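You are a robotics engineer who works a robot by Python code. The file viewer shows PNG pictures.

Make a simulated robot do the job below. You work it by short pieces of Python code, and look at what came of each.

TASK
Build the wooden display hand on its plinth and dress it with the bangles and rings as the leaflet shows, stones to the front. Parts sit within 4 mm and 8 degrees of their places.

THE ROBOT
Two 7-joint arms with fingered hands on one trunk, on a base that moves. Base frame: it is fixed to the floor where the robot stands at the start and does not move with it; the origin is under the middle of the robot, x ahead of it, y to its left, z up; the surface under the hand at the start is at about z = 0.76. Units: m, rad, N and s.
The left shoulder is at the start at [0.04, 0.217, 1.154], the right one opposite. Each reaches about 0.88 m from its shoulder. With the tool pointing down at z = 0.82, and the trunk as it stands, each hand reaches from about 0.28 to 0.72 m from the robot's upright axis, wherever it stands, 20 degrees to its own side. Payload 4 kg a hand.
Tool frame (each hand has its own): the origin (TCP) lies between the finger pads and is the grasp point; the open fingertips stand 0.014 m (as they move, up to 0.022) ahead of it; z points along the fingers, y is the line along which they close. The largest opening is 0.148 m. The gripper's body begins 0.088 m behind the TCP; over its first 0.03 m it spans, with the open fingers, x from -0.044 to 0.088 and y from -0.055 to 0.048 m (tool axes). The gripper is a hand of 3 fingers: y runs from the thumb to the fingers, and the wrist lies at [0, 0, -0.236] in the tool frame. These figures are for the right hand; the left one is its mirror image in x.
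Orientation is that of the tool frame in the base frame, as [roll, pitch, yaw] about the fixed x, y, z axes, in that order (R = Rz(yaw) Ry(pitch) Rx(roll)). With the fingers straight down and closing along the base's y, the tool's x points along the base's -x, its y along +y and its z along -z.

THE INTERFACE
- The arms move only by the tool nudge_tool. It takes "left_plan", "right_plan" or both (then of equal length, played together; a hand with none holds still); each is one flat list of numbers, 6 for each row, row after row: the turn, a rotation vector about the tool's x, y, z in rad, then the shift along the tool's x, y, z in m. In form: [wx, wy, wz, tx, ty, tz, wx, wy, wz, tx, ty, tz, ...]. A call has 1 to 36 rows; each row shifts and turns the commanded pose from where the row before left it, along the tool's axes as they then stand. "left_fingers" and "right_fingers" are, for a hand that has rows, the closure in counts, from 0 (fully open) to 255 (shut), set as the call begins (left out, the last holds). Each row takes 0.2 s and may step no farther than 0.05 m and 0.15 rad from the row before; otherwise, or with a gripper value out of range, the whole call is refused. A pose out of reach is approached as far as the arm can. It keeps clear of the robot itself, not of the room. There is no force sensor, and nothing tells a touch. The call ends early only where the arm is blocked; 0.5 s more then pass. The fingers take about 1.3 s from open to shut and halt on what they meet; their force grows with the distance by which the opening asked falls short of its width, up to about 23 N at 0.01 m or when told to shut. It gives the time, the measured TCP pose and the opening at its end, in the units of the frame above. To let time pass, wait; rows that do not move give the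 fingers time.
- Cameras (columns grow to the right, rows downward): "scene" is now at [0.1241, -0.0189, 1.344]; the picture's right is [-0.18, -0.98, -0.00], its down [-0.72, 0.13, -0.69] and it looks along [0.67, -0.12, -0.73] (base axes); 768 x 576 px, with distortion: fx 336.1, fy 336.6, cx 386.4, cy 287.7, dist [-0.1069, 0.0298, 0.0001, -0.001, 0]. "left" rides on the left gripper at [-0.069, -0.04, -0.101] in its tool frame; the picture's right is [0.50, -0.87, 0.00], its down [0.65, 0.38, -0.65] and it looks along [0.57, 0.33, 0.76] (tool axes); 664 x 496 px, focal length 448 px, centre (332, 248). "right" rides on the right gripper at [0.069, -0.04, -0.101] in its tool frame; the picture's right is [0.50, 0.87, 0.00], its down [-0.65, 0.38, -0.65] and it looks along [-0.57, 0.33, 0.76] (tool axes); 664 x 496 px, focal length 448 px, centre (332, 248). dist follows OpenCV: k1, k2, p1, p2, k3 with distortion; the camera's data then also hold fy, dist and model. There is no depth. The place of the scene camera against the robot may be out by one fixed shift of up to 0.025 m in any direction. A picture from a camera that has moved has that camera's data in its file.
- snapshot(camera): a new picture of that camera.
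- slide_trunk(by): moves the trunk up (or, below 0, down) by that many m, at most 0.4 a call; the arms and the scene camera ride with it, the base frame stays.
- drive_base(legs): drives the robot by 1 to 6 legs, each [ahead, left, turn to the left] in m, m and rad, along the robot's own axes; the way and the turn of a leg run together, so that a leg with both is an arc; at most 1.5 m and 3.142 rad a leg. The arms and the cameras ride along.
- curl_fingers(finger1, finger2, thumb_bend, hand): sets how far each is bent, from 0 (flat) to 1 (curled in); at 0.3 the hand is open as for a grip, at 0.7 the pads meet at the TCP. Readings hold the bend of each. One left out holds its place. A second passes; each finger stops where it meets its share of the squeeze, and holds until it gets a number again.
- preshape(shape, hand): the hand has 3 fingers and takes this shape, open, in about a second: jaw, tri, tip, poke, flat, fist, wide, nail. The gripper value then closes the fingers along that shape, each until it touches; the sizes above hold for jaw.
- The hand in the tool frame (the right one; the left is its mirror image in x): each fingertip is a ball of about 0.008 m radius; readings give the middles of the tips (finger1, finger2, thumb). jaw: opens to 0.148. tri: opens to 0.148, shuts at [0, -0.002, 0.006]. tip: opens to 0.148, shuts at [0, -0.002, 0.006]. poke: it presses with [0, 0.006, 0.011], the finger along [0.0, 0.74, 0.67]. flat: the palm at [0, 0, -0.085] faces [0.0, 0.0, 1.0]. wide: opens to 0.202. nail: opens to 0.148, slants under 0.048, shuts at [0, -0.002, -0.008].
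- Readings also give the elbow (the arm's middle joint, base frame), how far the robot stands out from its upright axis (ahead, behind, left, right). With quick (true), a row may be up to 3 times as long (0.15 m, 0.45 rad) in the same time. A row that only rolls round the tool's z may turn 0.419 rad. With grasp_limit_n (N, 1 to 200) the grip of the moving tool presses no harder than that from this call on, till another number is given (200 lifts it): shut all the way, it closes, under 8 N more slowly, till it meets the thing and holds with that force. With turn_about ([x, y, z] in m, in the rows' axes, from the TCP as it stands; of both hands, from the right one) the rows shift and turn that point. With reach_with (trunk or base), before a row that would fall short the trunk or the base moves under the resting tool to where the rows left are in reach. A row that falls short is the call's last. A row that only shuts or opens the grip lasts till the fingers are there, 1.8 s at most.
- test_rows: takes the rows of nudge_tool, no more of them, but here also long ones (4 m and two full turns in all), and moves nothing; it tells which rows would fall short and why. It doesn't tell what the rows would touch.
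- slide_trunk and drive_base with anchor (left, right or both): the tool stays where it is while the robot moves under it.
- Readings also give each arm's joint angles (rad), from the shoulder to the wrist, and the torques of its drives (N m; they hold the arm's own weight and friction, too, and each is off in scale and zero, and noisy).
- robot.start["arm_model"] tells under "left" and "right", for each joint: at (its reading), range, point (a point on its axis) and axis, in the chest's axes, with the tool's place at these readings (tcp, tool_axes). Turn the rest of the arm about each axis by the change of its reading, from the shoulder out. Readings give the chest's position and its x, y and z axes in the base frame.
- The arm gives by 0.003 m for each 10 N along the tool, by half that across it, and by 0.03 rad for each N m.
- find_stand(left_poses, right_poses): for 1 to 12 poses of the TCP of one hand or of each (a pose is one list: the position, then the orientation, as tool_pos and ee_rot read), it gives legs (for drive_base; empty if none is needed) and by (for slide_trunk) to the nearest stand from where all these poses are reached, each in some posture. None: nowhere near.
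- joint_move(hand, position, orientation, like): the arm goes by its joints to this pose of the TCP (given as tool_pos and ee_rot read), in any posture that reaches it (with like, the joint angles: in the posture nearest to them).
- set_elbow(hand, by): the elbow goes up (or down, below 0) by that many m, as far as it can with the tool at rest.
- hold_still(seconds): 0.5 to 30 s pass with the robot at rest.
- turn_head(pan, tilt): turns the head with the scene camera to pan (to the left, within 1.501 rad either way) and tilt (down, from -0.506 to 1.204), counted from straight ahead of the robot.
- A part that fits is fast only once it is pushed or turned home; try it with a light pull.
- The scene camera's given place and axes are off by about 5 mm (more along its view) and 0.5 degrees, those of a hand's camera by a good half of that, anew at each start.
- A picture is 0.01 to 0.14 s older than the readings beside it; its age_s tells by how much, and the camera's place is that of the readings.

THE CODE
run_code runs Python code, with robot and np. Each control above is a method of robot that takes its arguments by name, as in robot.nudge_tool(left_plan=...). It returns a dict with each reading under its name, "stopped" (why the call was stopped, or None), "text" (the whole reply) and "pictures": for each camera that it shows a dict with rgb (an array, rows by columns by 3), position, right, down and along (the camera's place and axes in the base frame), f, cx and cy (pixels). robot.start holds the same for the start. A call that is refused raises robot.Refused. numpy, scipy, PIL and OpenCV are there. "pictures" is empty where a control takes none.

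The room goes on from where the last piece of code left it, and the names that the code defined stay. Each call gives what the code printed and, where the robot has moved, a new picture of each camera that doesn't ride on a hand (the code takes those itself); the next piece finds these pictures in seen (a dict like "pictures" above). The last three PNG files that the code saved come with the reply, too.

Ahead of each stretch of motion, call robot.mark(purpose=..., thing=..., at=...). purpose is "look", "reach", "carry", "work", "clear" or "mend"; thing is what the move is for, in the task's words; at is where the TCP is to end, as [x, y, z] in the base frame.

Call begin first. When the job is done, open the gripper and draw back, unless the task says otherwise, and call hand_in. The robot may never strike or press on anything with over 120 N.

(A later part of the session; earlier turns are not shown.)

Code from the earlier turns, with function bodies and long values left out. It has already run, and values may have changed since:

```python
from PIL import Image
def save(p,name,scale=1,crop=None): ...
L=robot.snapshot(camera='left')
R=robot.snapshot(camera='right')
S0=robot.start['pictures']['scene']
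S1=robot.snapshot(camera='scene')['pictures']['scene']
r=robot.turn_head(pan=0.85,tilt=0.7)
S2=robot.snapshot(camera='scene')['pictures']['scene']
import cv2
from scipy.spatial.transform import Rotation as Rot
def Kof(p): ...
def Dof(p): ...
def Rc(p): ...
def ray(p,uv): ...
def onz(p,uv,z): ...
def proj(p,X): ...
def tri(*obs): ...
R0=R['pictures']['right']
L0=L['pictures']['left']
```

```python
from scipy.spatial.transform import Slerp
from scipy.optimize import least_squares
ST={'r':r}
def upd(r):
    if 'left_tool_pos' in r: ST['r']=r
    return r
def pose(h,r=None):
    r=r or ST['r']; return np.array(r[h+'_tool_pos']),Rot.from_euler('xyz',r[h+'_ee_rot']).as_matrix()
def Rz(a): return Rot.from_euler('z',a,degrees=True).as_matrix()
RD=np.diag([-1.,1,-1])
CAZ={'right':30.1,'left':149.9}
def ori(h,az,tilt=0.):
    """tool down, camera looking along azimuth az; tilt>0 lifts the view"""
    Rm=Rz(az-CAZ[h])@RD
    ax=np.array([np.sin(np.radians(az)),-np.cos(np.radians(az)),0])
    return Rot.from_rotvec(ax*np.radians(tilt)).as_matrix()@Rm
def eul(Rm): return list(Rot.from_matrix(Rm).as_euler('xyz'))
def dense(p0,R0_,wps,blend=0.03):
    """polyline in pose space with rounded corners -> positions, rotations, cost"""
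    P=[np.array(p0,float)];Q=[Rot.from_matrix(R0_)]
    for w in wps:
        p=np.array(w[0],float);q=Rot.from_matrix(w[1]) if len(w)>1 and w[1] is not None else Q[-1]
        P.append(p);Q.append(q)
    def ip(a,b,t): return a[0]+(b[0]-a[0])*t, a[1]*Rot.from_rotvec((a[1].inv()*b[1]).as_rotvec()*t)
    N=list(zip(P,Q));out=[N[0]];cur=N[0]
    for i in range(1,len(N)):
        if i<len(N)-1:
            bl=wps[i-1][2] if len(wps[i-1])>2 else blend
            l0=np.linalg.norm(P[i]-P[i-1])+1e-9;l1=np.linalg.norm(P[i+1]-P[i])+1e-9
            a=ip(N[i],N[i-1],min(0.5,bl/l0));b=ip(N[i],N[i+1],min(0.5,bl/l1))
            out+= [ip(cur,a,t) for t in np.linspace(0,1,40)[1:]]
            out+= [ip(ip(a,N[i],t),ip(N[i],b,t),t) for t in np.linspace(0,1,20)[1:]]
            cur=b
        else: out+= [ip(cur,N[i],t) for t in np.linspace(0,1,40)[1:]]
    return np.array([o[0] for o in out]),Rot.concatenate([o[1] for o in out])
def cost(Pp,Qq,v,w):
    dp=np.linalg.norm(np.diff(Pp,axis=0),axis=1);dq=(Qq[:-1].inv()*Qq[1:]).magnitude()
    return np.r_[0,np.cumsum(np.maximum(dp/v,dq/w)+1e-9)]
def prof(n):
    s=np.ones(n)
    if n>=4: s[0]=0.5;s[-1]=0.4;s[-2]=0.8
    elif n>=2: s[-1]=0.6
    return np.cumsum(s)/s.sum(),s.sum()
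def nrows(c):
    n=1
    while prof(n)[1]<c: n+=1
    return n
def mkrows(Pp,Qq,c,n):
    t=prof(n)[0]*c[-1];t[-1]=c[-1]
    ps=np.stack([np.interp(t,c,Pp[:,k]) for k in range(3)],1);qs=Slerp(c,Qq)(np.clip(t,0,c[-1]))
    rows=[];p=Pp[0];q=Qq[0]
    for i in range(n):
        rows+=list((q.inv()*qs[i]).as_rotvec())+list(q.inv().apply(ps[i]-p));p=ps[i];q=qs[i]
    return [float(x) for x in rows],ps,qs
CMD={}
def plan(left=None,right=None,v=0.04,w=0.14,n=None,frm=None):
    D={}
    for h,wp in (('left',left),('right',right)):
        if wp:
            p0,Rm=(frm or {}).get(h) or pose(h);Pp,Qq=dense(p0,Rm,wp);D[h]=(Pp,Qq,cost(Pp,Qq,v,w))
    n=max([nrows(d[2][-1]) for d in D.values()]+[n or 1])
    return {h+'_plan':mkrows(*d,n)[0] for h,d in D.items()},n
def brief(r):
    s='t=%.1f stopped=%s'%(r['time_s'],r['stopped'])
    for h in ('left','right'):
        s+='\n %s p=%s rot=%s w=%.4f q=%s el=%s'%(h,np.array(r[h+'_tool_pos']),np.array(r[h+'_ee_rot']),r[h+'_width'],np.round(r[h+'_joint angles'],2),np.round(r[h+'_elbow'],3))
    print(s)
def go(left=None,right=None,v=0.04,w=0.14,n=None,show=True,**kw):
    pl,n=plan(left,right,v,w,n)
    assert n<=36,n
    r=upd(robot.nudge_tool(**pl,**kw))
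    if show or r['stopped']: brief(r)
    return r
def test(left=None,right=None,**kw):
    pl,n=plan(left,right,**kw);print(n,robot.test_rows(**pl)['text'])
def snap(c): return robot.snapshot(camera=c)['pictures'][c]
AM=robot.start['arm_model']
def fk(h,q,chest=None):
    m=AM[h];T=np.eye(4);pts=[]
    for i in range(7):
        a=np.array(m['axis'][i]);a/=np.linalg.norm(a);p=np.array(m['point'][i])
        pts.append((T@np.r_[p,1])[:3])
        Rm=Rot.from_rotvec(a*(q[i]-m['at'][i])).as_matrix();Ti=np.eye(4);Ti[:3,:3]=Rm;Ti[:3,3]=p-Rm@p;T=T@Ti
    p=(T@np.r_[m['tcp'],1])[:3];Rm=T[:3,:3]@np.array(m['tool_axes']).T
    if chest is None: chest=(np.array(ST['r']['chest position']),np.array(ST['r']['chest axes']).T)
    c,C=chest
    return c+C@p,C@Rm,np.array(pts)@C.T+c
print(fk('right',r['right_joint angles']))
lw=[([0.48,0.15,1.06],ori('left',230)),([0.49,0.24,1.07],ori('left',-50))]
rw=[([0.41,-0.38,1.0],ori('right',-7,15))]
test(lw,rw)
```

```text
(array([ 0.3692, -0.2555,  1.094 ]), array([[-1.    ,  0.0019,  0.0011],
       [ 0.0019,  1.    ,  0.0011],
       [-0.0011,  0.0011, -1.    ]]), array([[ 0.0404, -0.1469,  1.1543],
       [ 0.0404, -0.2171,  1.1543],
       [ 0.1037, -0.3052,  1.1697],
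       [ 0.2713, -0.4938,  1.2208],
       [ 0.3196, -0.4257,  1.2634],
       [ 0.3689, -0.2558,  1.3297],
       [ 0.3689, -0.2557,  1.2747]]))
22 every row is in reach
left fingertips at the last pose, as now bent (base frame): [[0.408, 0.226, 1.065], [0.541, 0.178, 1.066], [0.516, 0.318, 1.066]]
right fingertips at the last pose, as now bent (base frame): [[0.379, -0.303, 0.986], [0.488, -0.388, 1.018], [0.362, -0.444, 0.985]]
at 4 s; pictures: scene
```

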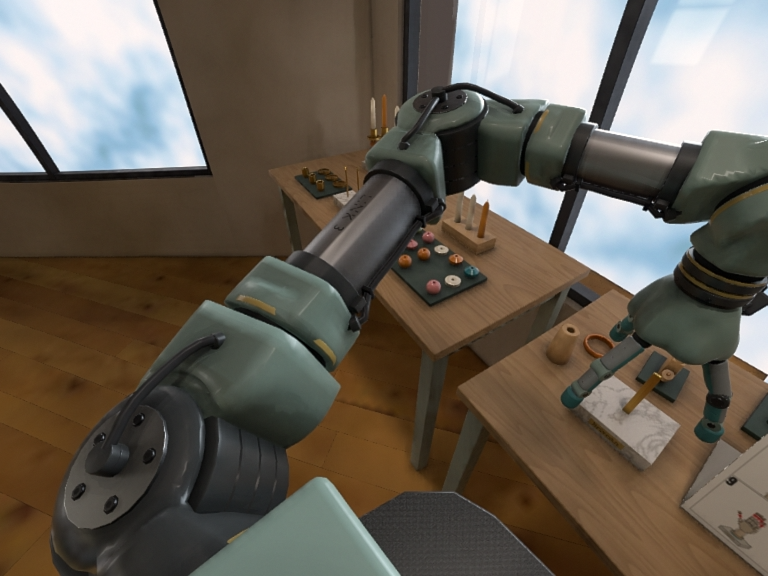

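```python
robot.mark(purpose="look", thing="leaflet", at=[0.41,-0.38,1.0])
r=go(lw,rw)
r=upd(robot.turn_head(pan=-0.176,tilt=0.8))
R1=snap('right');L1=snap('left');S3=snap('scene')
Image.fromarray(R1['rgb']).rotate(180).resize((1660,1240),Image.LANCZOS).save('r.png')
Image.fromarray(L1['rgb']).rotate(180).resize((1328,992),Image.LANCZOS).save('l.png')
```

```text
t=9.3 stopped=None
 left p=[0.4878 0.2402 1.0708] rot=[ 3.14   0.002 -0.345] w=0.1481 q=[ 1.83  0.76 -1.46  1.72 -2.19  2.32  1.37] el=[0.311 0.446 1.233]
 right p=[ 0.4085 -0.3778  1.0013] rot=[3.005 0.227 2.478] w=0.1478 q=[ 1.43  1.32 -1.11  2.22 -2.35  2.11  2.37] el=[ 0.156 -0.562  1.151]
at 11 s; pictures: scene, r.png, l.png
```

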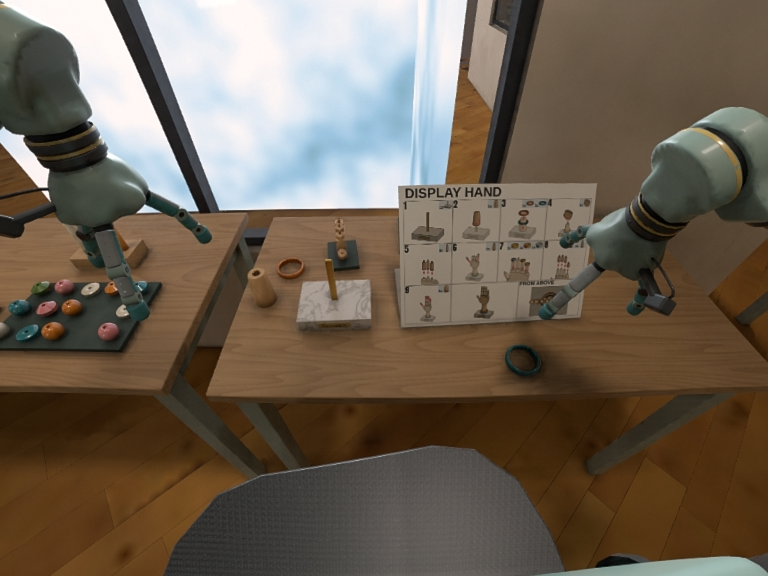

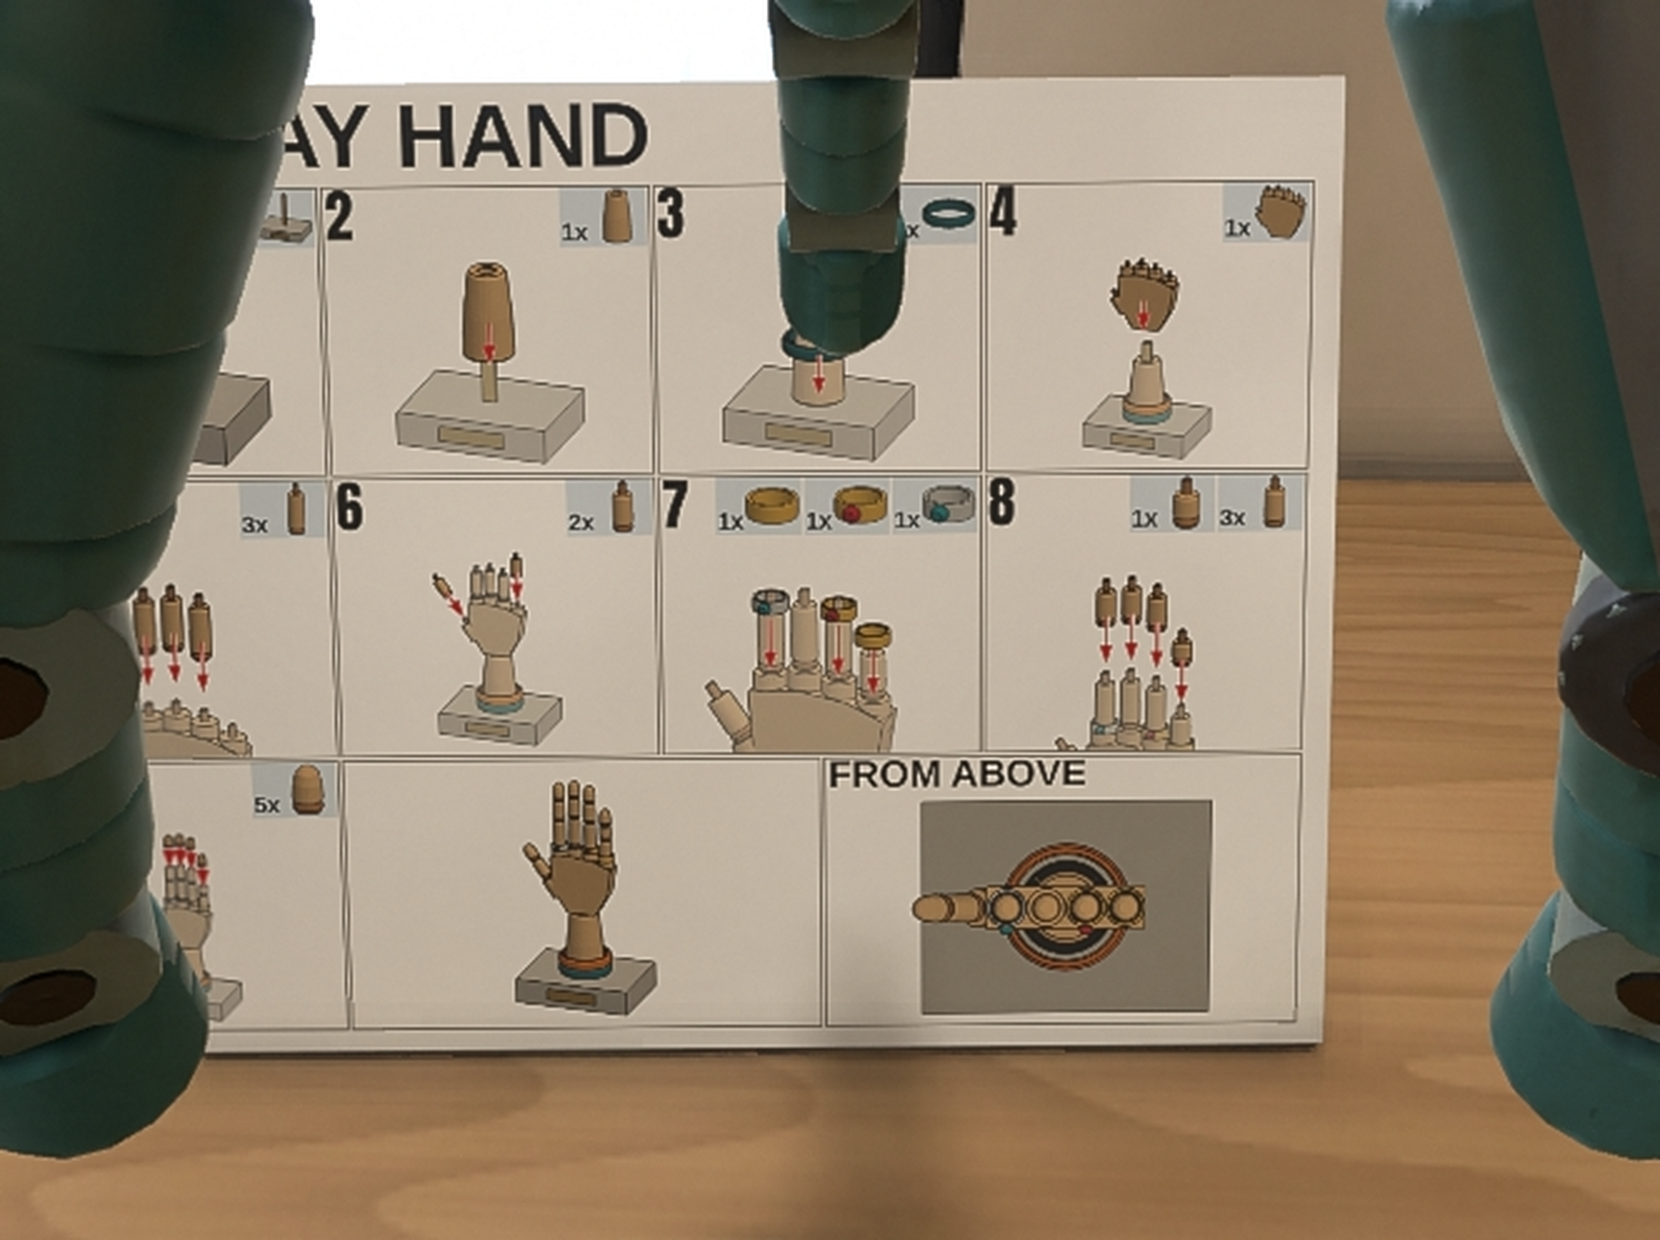

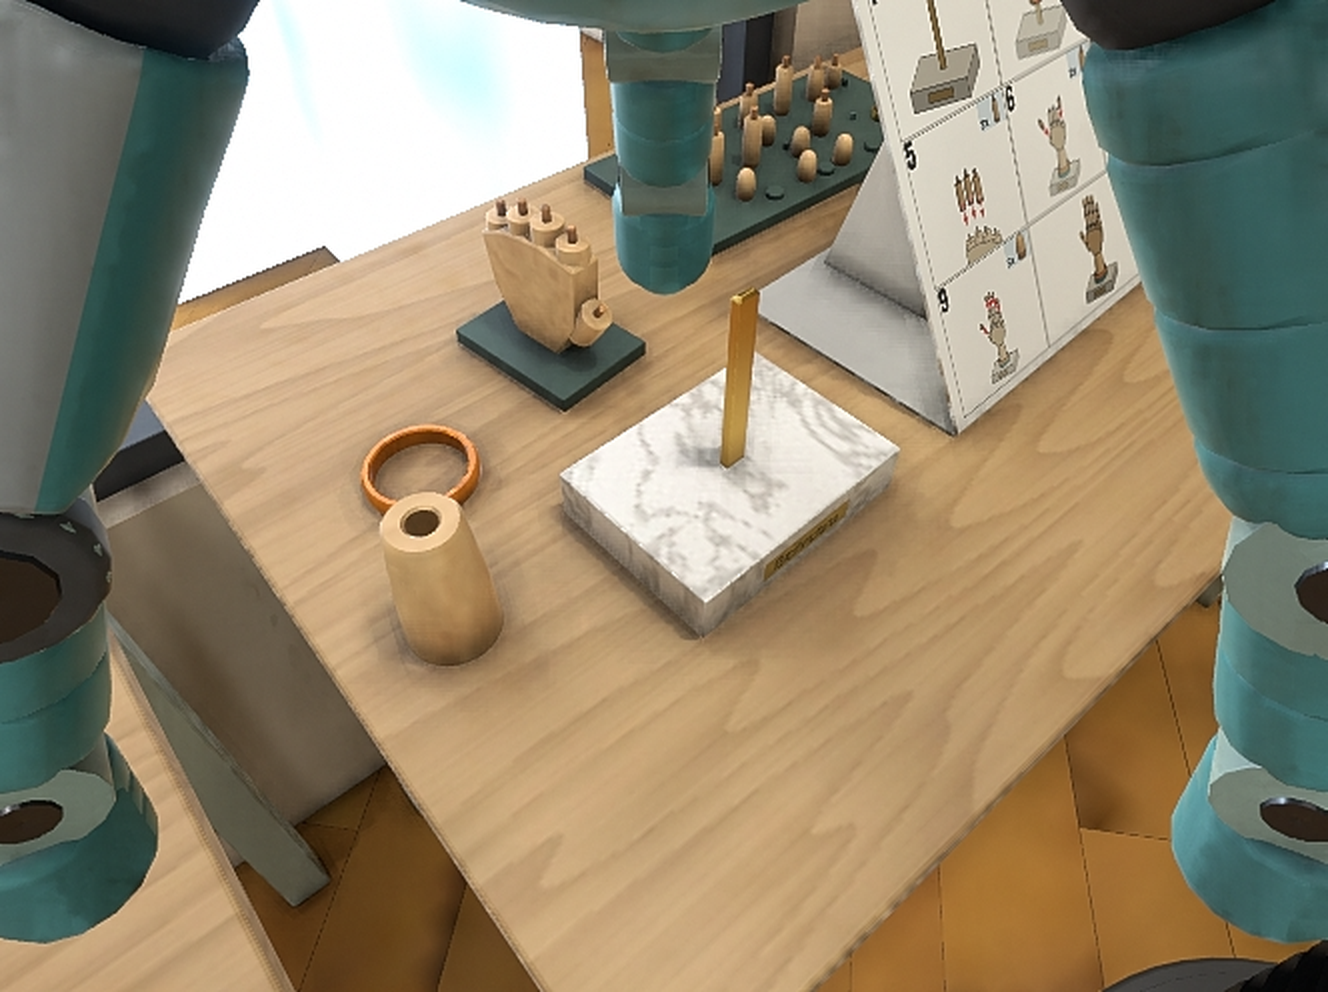

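```python
def zoom(p,box,s,name,flip=True,grid=0):
    """box in upright (flipped) picture coordinates"""
    im=Image.fromarray(p['rgb'])
    if flip: im=im.rotate(180)
    im=im.crop(box); im=im.resize((int(im.width*s),int(im.height*s)),Image.BICUBIC)
    if name: im.save(name)
    return im
def U(x,y,s=1,o=(0,0)):
    "upright zoomed pixel -> raw pixel (centre convention as given: cx=332 is picture centre)"
    return (664-(o[0]+x/s),496-(o[1]+y/s))
zoom(R1,(130,185,530,420),4.5,'r.png')
zoom(L1,(280,10,460,140),9,'l.png')
zoom(L1,(170,85,400,345),6,'l2.png')
```

```text
at 11 s; pictures: r.png, l.png, l2.png
```

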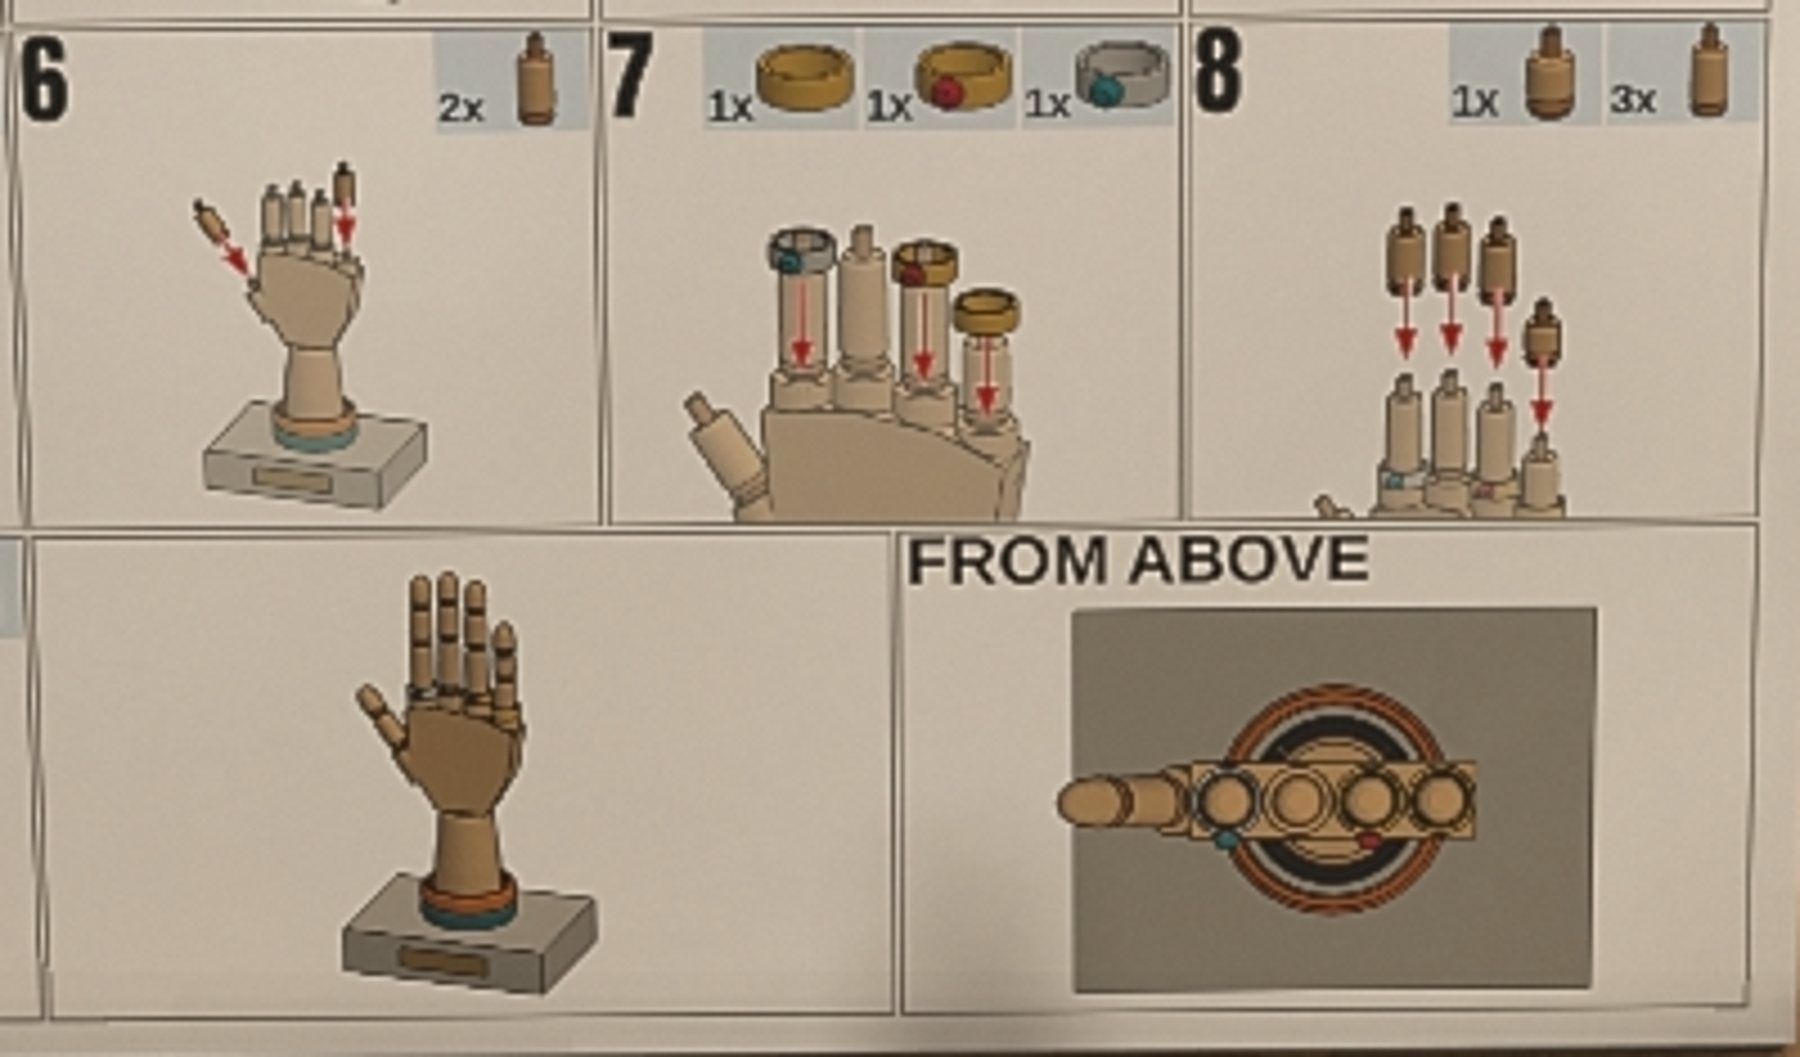

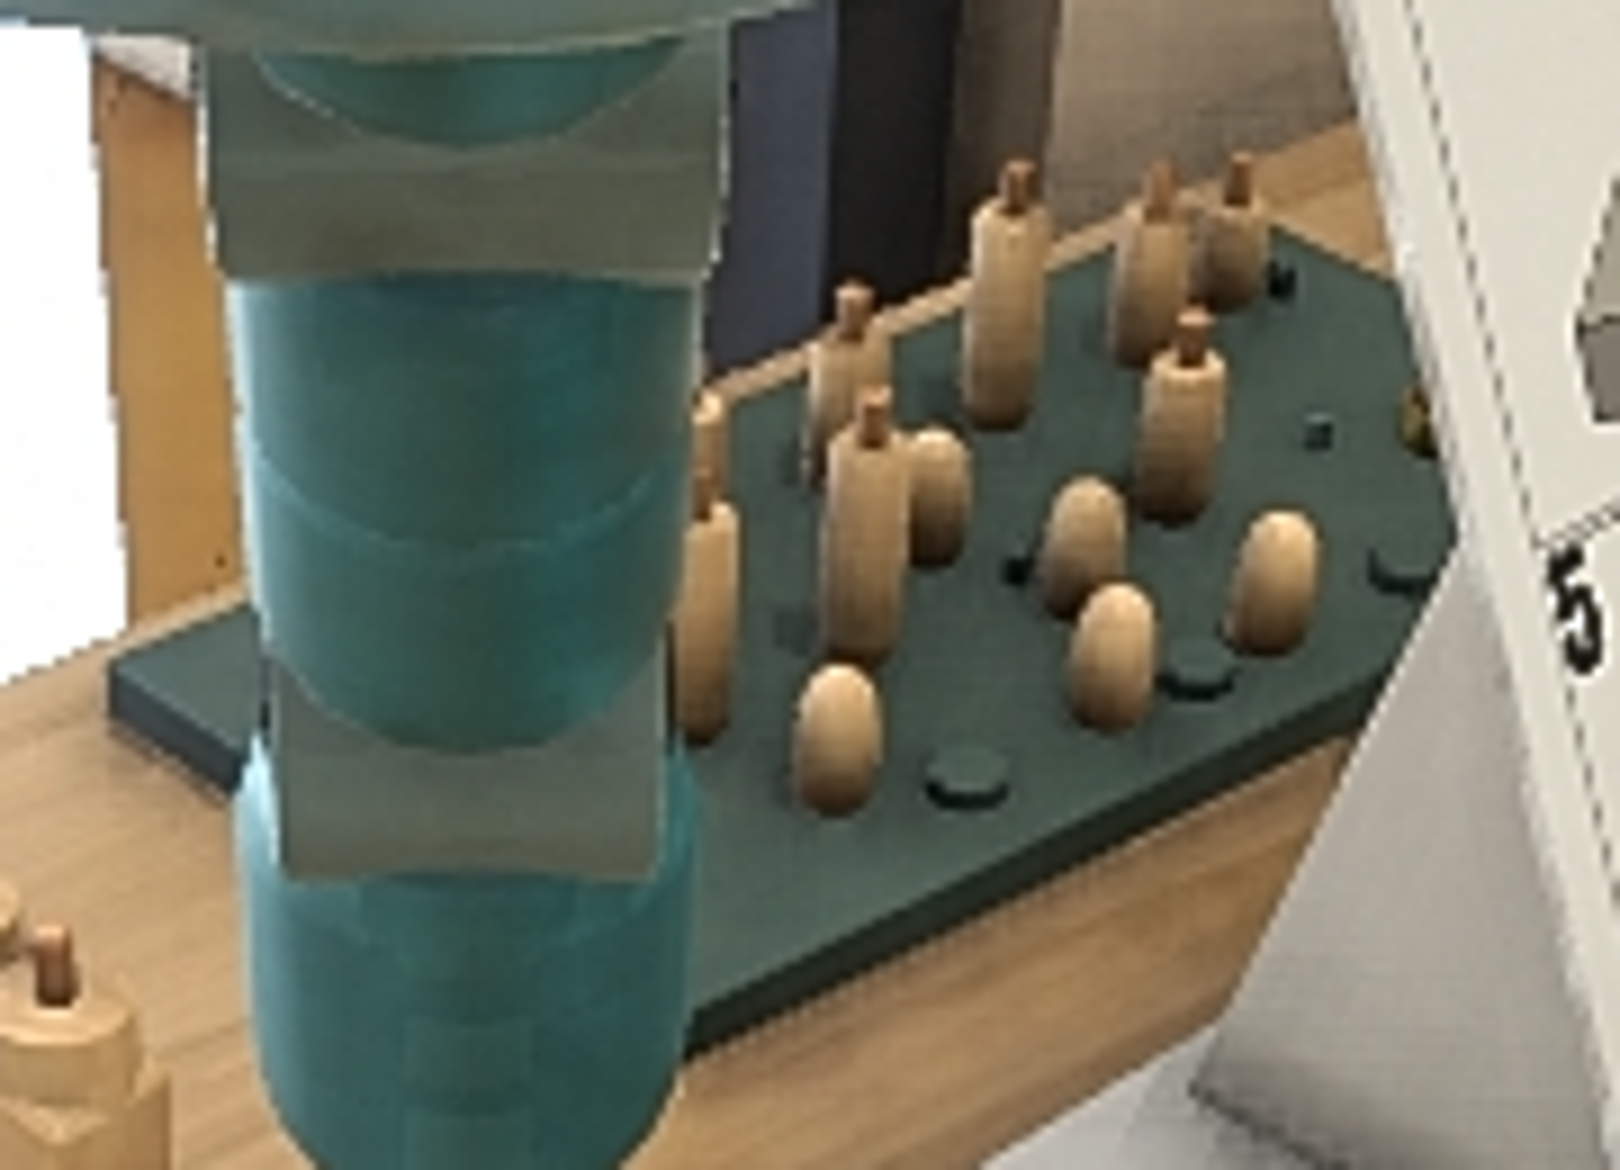

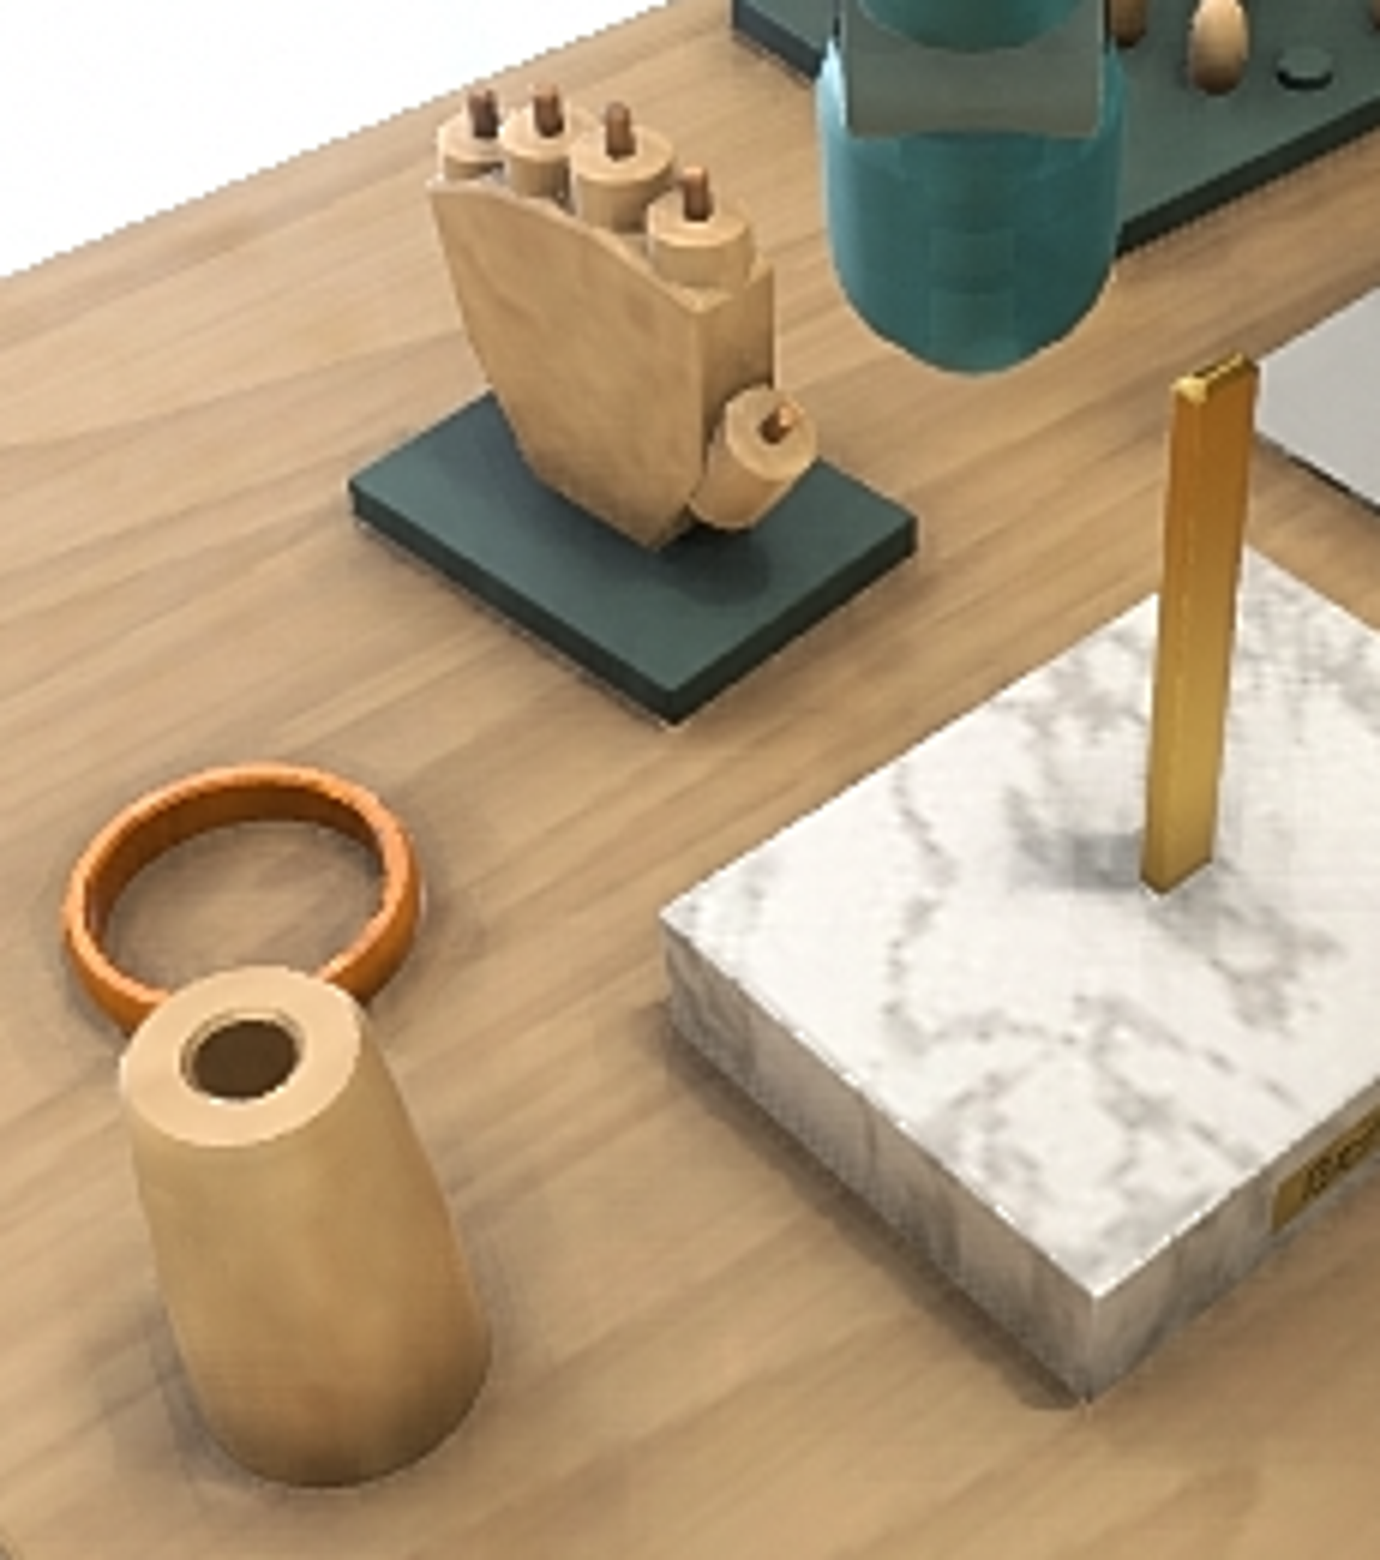

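```python
save(S3,'s.png',8,(235,205,405,340))
o=(280,10)
for n,uv in dict(tipA=(835,795),tipB=(1110,712),tipC=(1272,636),tipD=(1080,600),tipE=(935,548),long1=(862,648),long2=(700,725),long3=(995,412),med1=(1175,505),med2=(1145,350),short=(1228,293),med3=(835,485),ringpeg1=(967,780),ringpeg2=(1197,678),ringpeg3=(1408,572),ringg=(1440,435),cornerBL=(110,665),cornerBR=(1265,225),front1=(690,1025),front2=(1390,660),peg=(1318,440),peg2=(1283,292),peg3=(1018,578)).items():
    print(n,onz(L1,U(*uv,9,o),0.77))
o=(170,85)
print('forearm',onz(L1,U(243,1055,6,o),0.84),'orange',onz(L1,U(243,900,6,o),0.77))
for uv in [(660,912),(1098,1297),(1250,548),(1180,875)]: print('pl',onz(L1,U(*uv,6,o),0.79))
print('stand base corner',onz(L1,U(757/2,313/2),0.76),'leaf',onz(L1,U(955/2,435/2),0.76))
print('leafTR',tri((S3,(597,183)),(R1,U(1346,75,2.5))),'leafBR',tri((S3,(582,318)),(R1,U(1322,1044,2.5))))
```

```text
tipA [ 0.8229 -0.259   0.77  ]
tipB [ 0.8008 -0.3163  0.77  ]
tipC [ 0.7928 -0.3601  0.77  ]
tipD [ 0.829  -0.3472  0.77  ]
tipE [ 0.8628 -0.3452  0.77  ]
long1 [ 0.8506 -0.3046  0.77  ]
long2 [ 0.857 -0.262  0.77 ]
long3 [ 0.8868 -0.3996  0.77  ]
med1 [ 0.8361 -0.391   0.77  ]
med2 [ 0.8786 -0.4431  0.77  ]
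short [ 0.8799 -0.477   0.77  ]
med3 [ 0.8934 -0.3528  0.77  ]
ringpeg1 [ 0.8073 -0.2791  0.77  ]
ringpeg2 [ 0.7951 -0.3374  0.77  ]
ringpeg3 [ 0.7858 -0.3986  0.77  ]
ringg [ 0.8108 -0.4515  0.77  ]
cornerBL [ 0.9568 -0.2054  0.77  ]
cornerBR [ 0.892  -0.5103  0.77  ]
front1 [ 0.7975 -0.1836  0.77  ]
front2 [ 0.7706 -0.3673  0.77  ]
peg [ 0.8289 -0.4332  0.77  ]
peg2 [ 0.871  -0.4852  0.77  ]
peg3 [ 0.8433 -0.3463  0.77  ]
forearm [0.7004 0.1695 0.84  ] orange [0.7873 0.1156 0.77  ]
pl [0.7067 0.075  0.79  ]
pl [0.5876 0.0897 0.79  ]
pl [ 0.6844 -0.0846  0.79  ]
pl [0.6367 0.0026 0.79  ]
stand base corner [ 0.7302 -0.1511  0.76  ] leaf [ 0.5577 -0.1324  0.76  ]
leafTR (array([ 0.6526, -0.5601,  1.0231]), [0.0062, 0.0062]) leafBR (array([ 0.5263, -0.569 ,  0.7319]), [0.0014, 0.0014])
at 11 s; pictures: s.png
```

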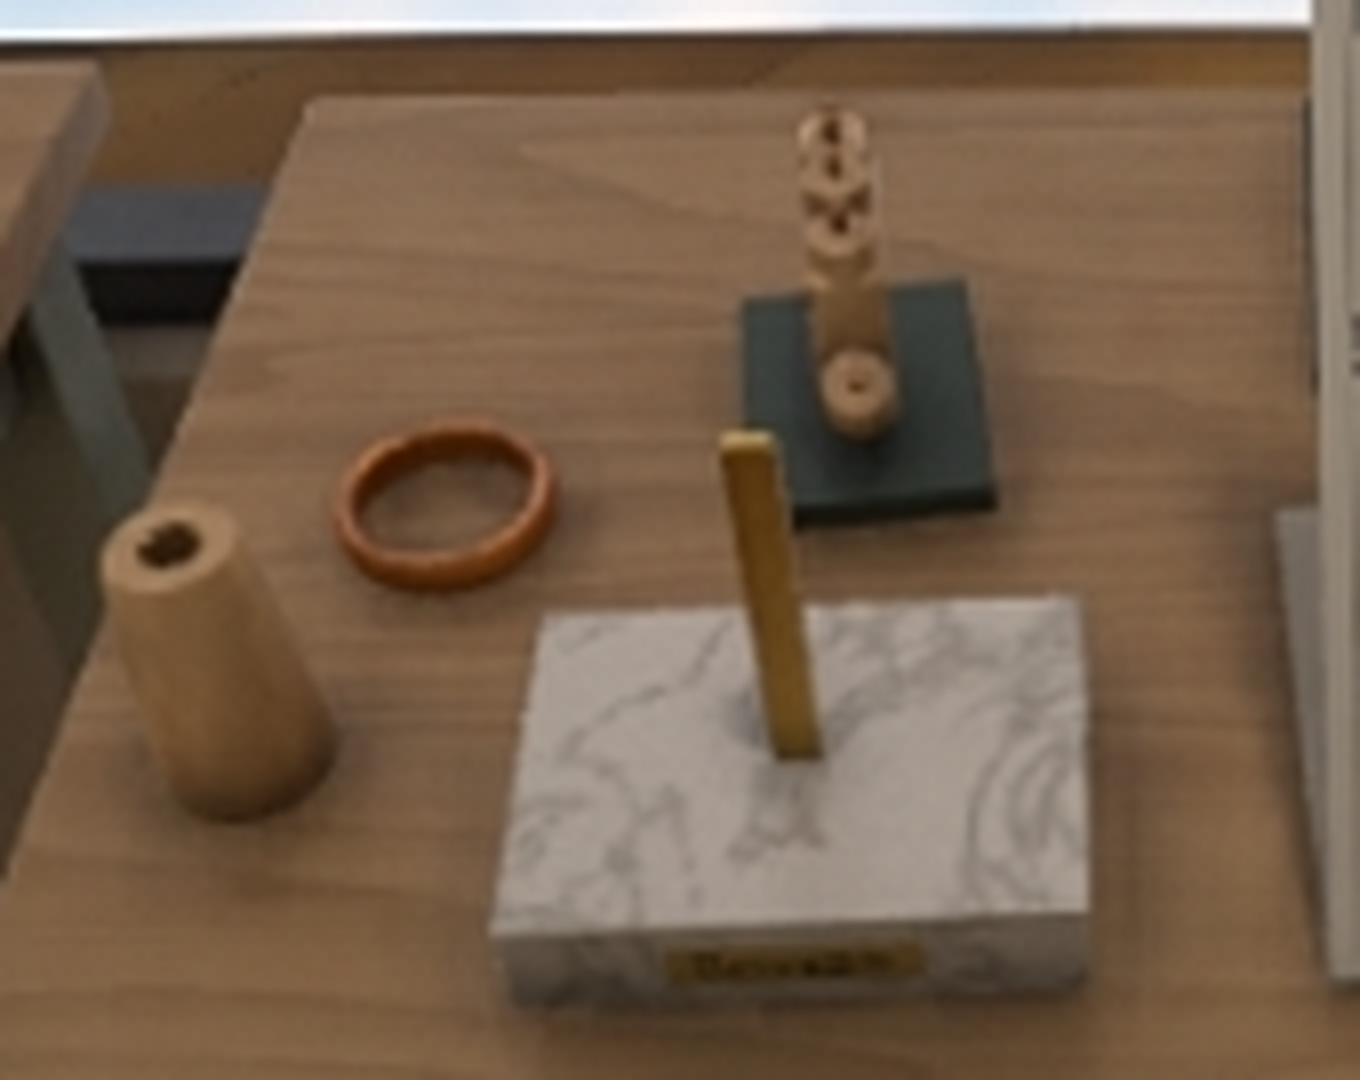

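```python
def rect(p,z,xr,yr,res,name=None,grid=0.05):
    xs=np.arange(xr[1],xr[0],-res);ys=np.arange(yr[1],yr[0],-res)
    X,Y=np.meshgrid(xs,ys,indexing='ij');Pts=np.stack([X,Y,np.full_like(X,z)],-1).reshape(-1,3)
    uv=(proj(p,Pts)-0.5).reshape(len(xs),len(ys),2).astype(np.float32)
    im=cv2.remap(p['rgb'],uv[...,0],uv[...,1],cv2.INTER_CUBIC).copy()
    if grid:
        for g in np.arange(np.ceil(xr[0]/grid)*grid,xr[1],grid):
            i=int(round((xr[1]-g)/res));cv2.line(im,(0,i),(im.shape[1],i),(255,255,0),1);cv2.putText(im,'%.3f'%g,(2,i-2),0,0.45,(255,0,0),1)
        for g in np.arange(np.ceil(yr[0]/grid)*grid,yr[1],grid):
            i=int(round((yr[1]-g)/res));cv2.line(im,(i,0),(i,im.shape[0]),(255,255,0),1);cv2.putText(im,'%.3f'%g,(i+2,12),0,0.45,(255,0,0),1)
    if name: Image.fromarray(im).save(name)
    return im
rect(L0,0.15,(-0.3,0.3),(-0.32,0.32),0.0006,'a.png')
rect(L0,0.74,(-0.1,0.3),(-0.3,0.3),0.0006,'b.png')
print(tri((S0,(432,440)),(S1,(515/1.5,745/1.5)),(S2,(685/1.5,740/1.5))))
print(tri((S0,(282,466)),(S2,(600/1.5,740/1.5))))
print(S1['position'],S2['position'])
```

```text
(array([-0.0291,  0.029 ,  1.7835]), [0.0403, 0.04, 0.0219])
(array([0.1473, 0.0616, 1.2112]), [0.0509, 0.0509])
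[ 0.088  -0.0883  1.3556] [0.0963 0.079  1.3557]
at 11 s; pictures: a.png, b.png
```

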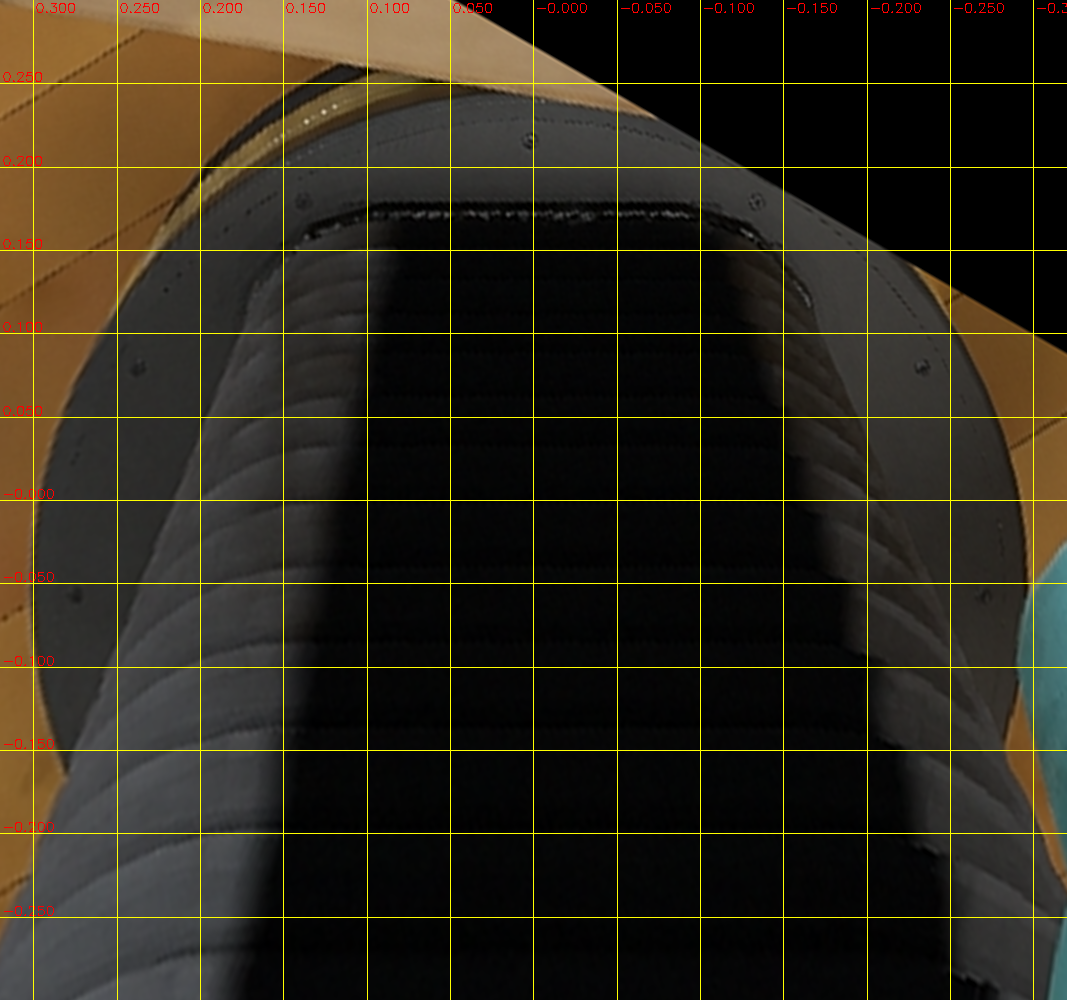

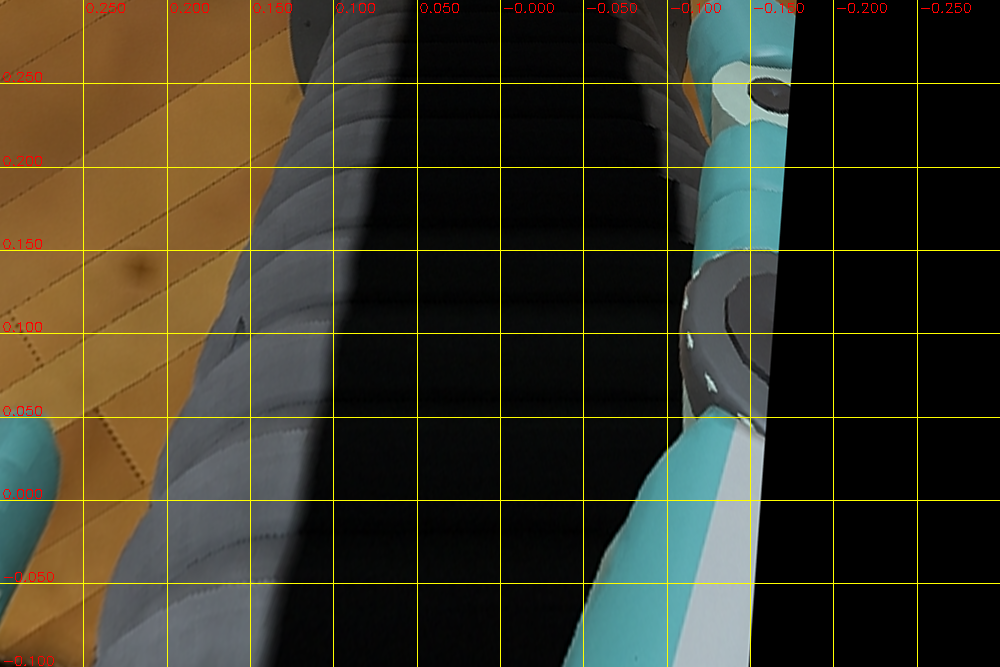

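```python
TA=-9.9
def T2B(u,v,z=0): return Rz(TA)@np.array([u,v,z],float)
def B2T(p): return Rz(-TA)@np.array(p,float)
def chest_of(u,v,th,zs): return (T2B(u,v,zs),Rz(TA+th))
AX={h:np.array([np.array(a)/np.linalg.norm(a) for a in AM[h]['axis']]) for h in AM}
def fkj(h,q,chest):
    m=AM[h];Rr=np.eye(3);t=np.zeros(3);pts=[];axs=[]
    for i in range(7):
        a=AX[h][i];p=np.array(m['point'][i]);pts.append(Rr@p+t);axs.append(Rr@a)
        an=q[i]-m['at'][i];K=np.array([[0,-a[2],a[1]],[a[2],0,-a[0]],[-a[1],a[0],0]]);Rm=np.eye(3)+np.sin(an)*K+(1-np.cos(an))*K@K
        t=t+Rr@(p-Rm@p);Rr=Rr@Rm
    c,C=chest;p=c+C@(Rr@np.array(m['tcp'])+t);Rm=C@Rr@np.array(m['tool_axes']).T
    pts=np.array(pts)@C.T+c;axs=np.array(axs)@C.T
    J=np.vstack([np.cross(axs,p-pts).T,axs.T])
    return p,Rm,pts,J
def track(h,q,chest,ps,Rs,W=None,it=3):
    q=np.array(q,float);out=[];W=np.ones(7) if W is None else W
    for pt,Rt in zip(ps,Rs):
        for k in range(it):
            p,Rm,pts,J=fkj(h,q,chest);e=np.r_[pt-p,Rot.from_matrix(Rt@Rm.T).as_rotvec()]
            q=q+W*(J.T@np.linalg.solve((J*W)@J.T+1e-6*np.eye(6),e))
        out.append(q.copy())
    return np.array(out)
def curchest(r=None):
    r=r or ST['r'];return (np.array(r['chest position']),np.array(r['chest axes']).T)
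r0=robot.start
for h,wp in (('left',lw),('right',rw)):
    p0,Rm,_,_=fkj(h,r0[h+'_joint angles'],curchest(r0));Pp,Qq=dense(p0,Rm,wp)
    qs=track(h,r0[h+'_joint angles'],curchest(r0),Pp,Qq.as_matrix())
    print(h,qs[-1],ST['r'][h+'_joint angles'],fkj(h,qs[-1],curchest())[2][3],ST['r'][h+'_elbow'])
print(curchest(),ST['r']['trunk travel left (down, up)'])
for n,p in dict(tipA=[.8229,-.259],tipB=[.8008,-.3163],tipC=[.7928,-.3601],long3=[.8868,-.3996],short=[.88,-.477],ringg=[.81,-.4515],med3=[.8934,-.3528],long2=[.857,-.262],rod=[.637,.003],fa=[.70,.17],ob=[.787,.116],teal=[.43,-.355]).items(): print(n,B2T(p+[0])[:2])
```

```text
left [ 1.8169  0.7565 -1.45    1.6955 -2.2026  2.3167  1.3506] [1.834, 0.766, -1.456, 1.716, -2.187, 2.316, 1.365] [0.3155 0.4467 1.2259] [0.3113, 0.4455, 1.2333]
right [ 1.4268  1.3122 -1.1266  2.2012 -2.3565  2.0948  2.3616] [1.433, 1.318, -1.11, 2.222, -2.353, 2.112, 2.367] [ 0.1593 -0.5615  1.1487] [0.1565, -0.5617, 1.1509]
(array([0.004 , 0.    , 1.1519]), array([[ 1.    ,  0.    ,  0.0039],
       [ 0.    ,  1.    , -0.0006],
       [-0.0039,  0.0006,  1.    ]])) [-0.325, 0.181]
tipA [ 0.8552 -0.1137]
tipB [ 0.8433 -0.1739]
tipC [ 0.8429 -0.2184]
long3 [ 0.9423 -0.2412]
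short [ 0.9489 -0.3186]
ringg [ 0.8756 -0.3055]
med3 [ 0.9408 -0.1939]
long2 [ 0.8893 -0.1108]
rod [0.627  0.1125]
fa [0.6603 0.2878]
ob [0.7553 0.2496]
teal [ 0.4846 -0.2758]
at 11 s; pictures: none, as the robot has not moved
```

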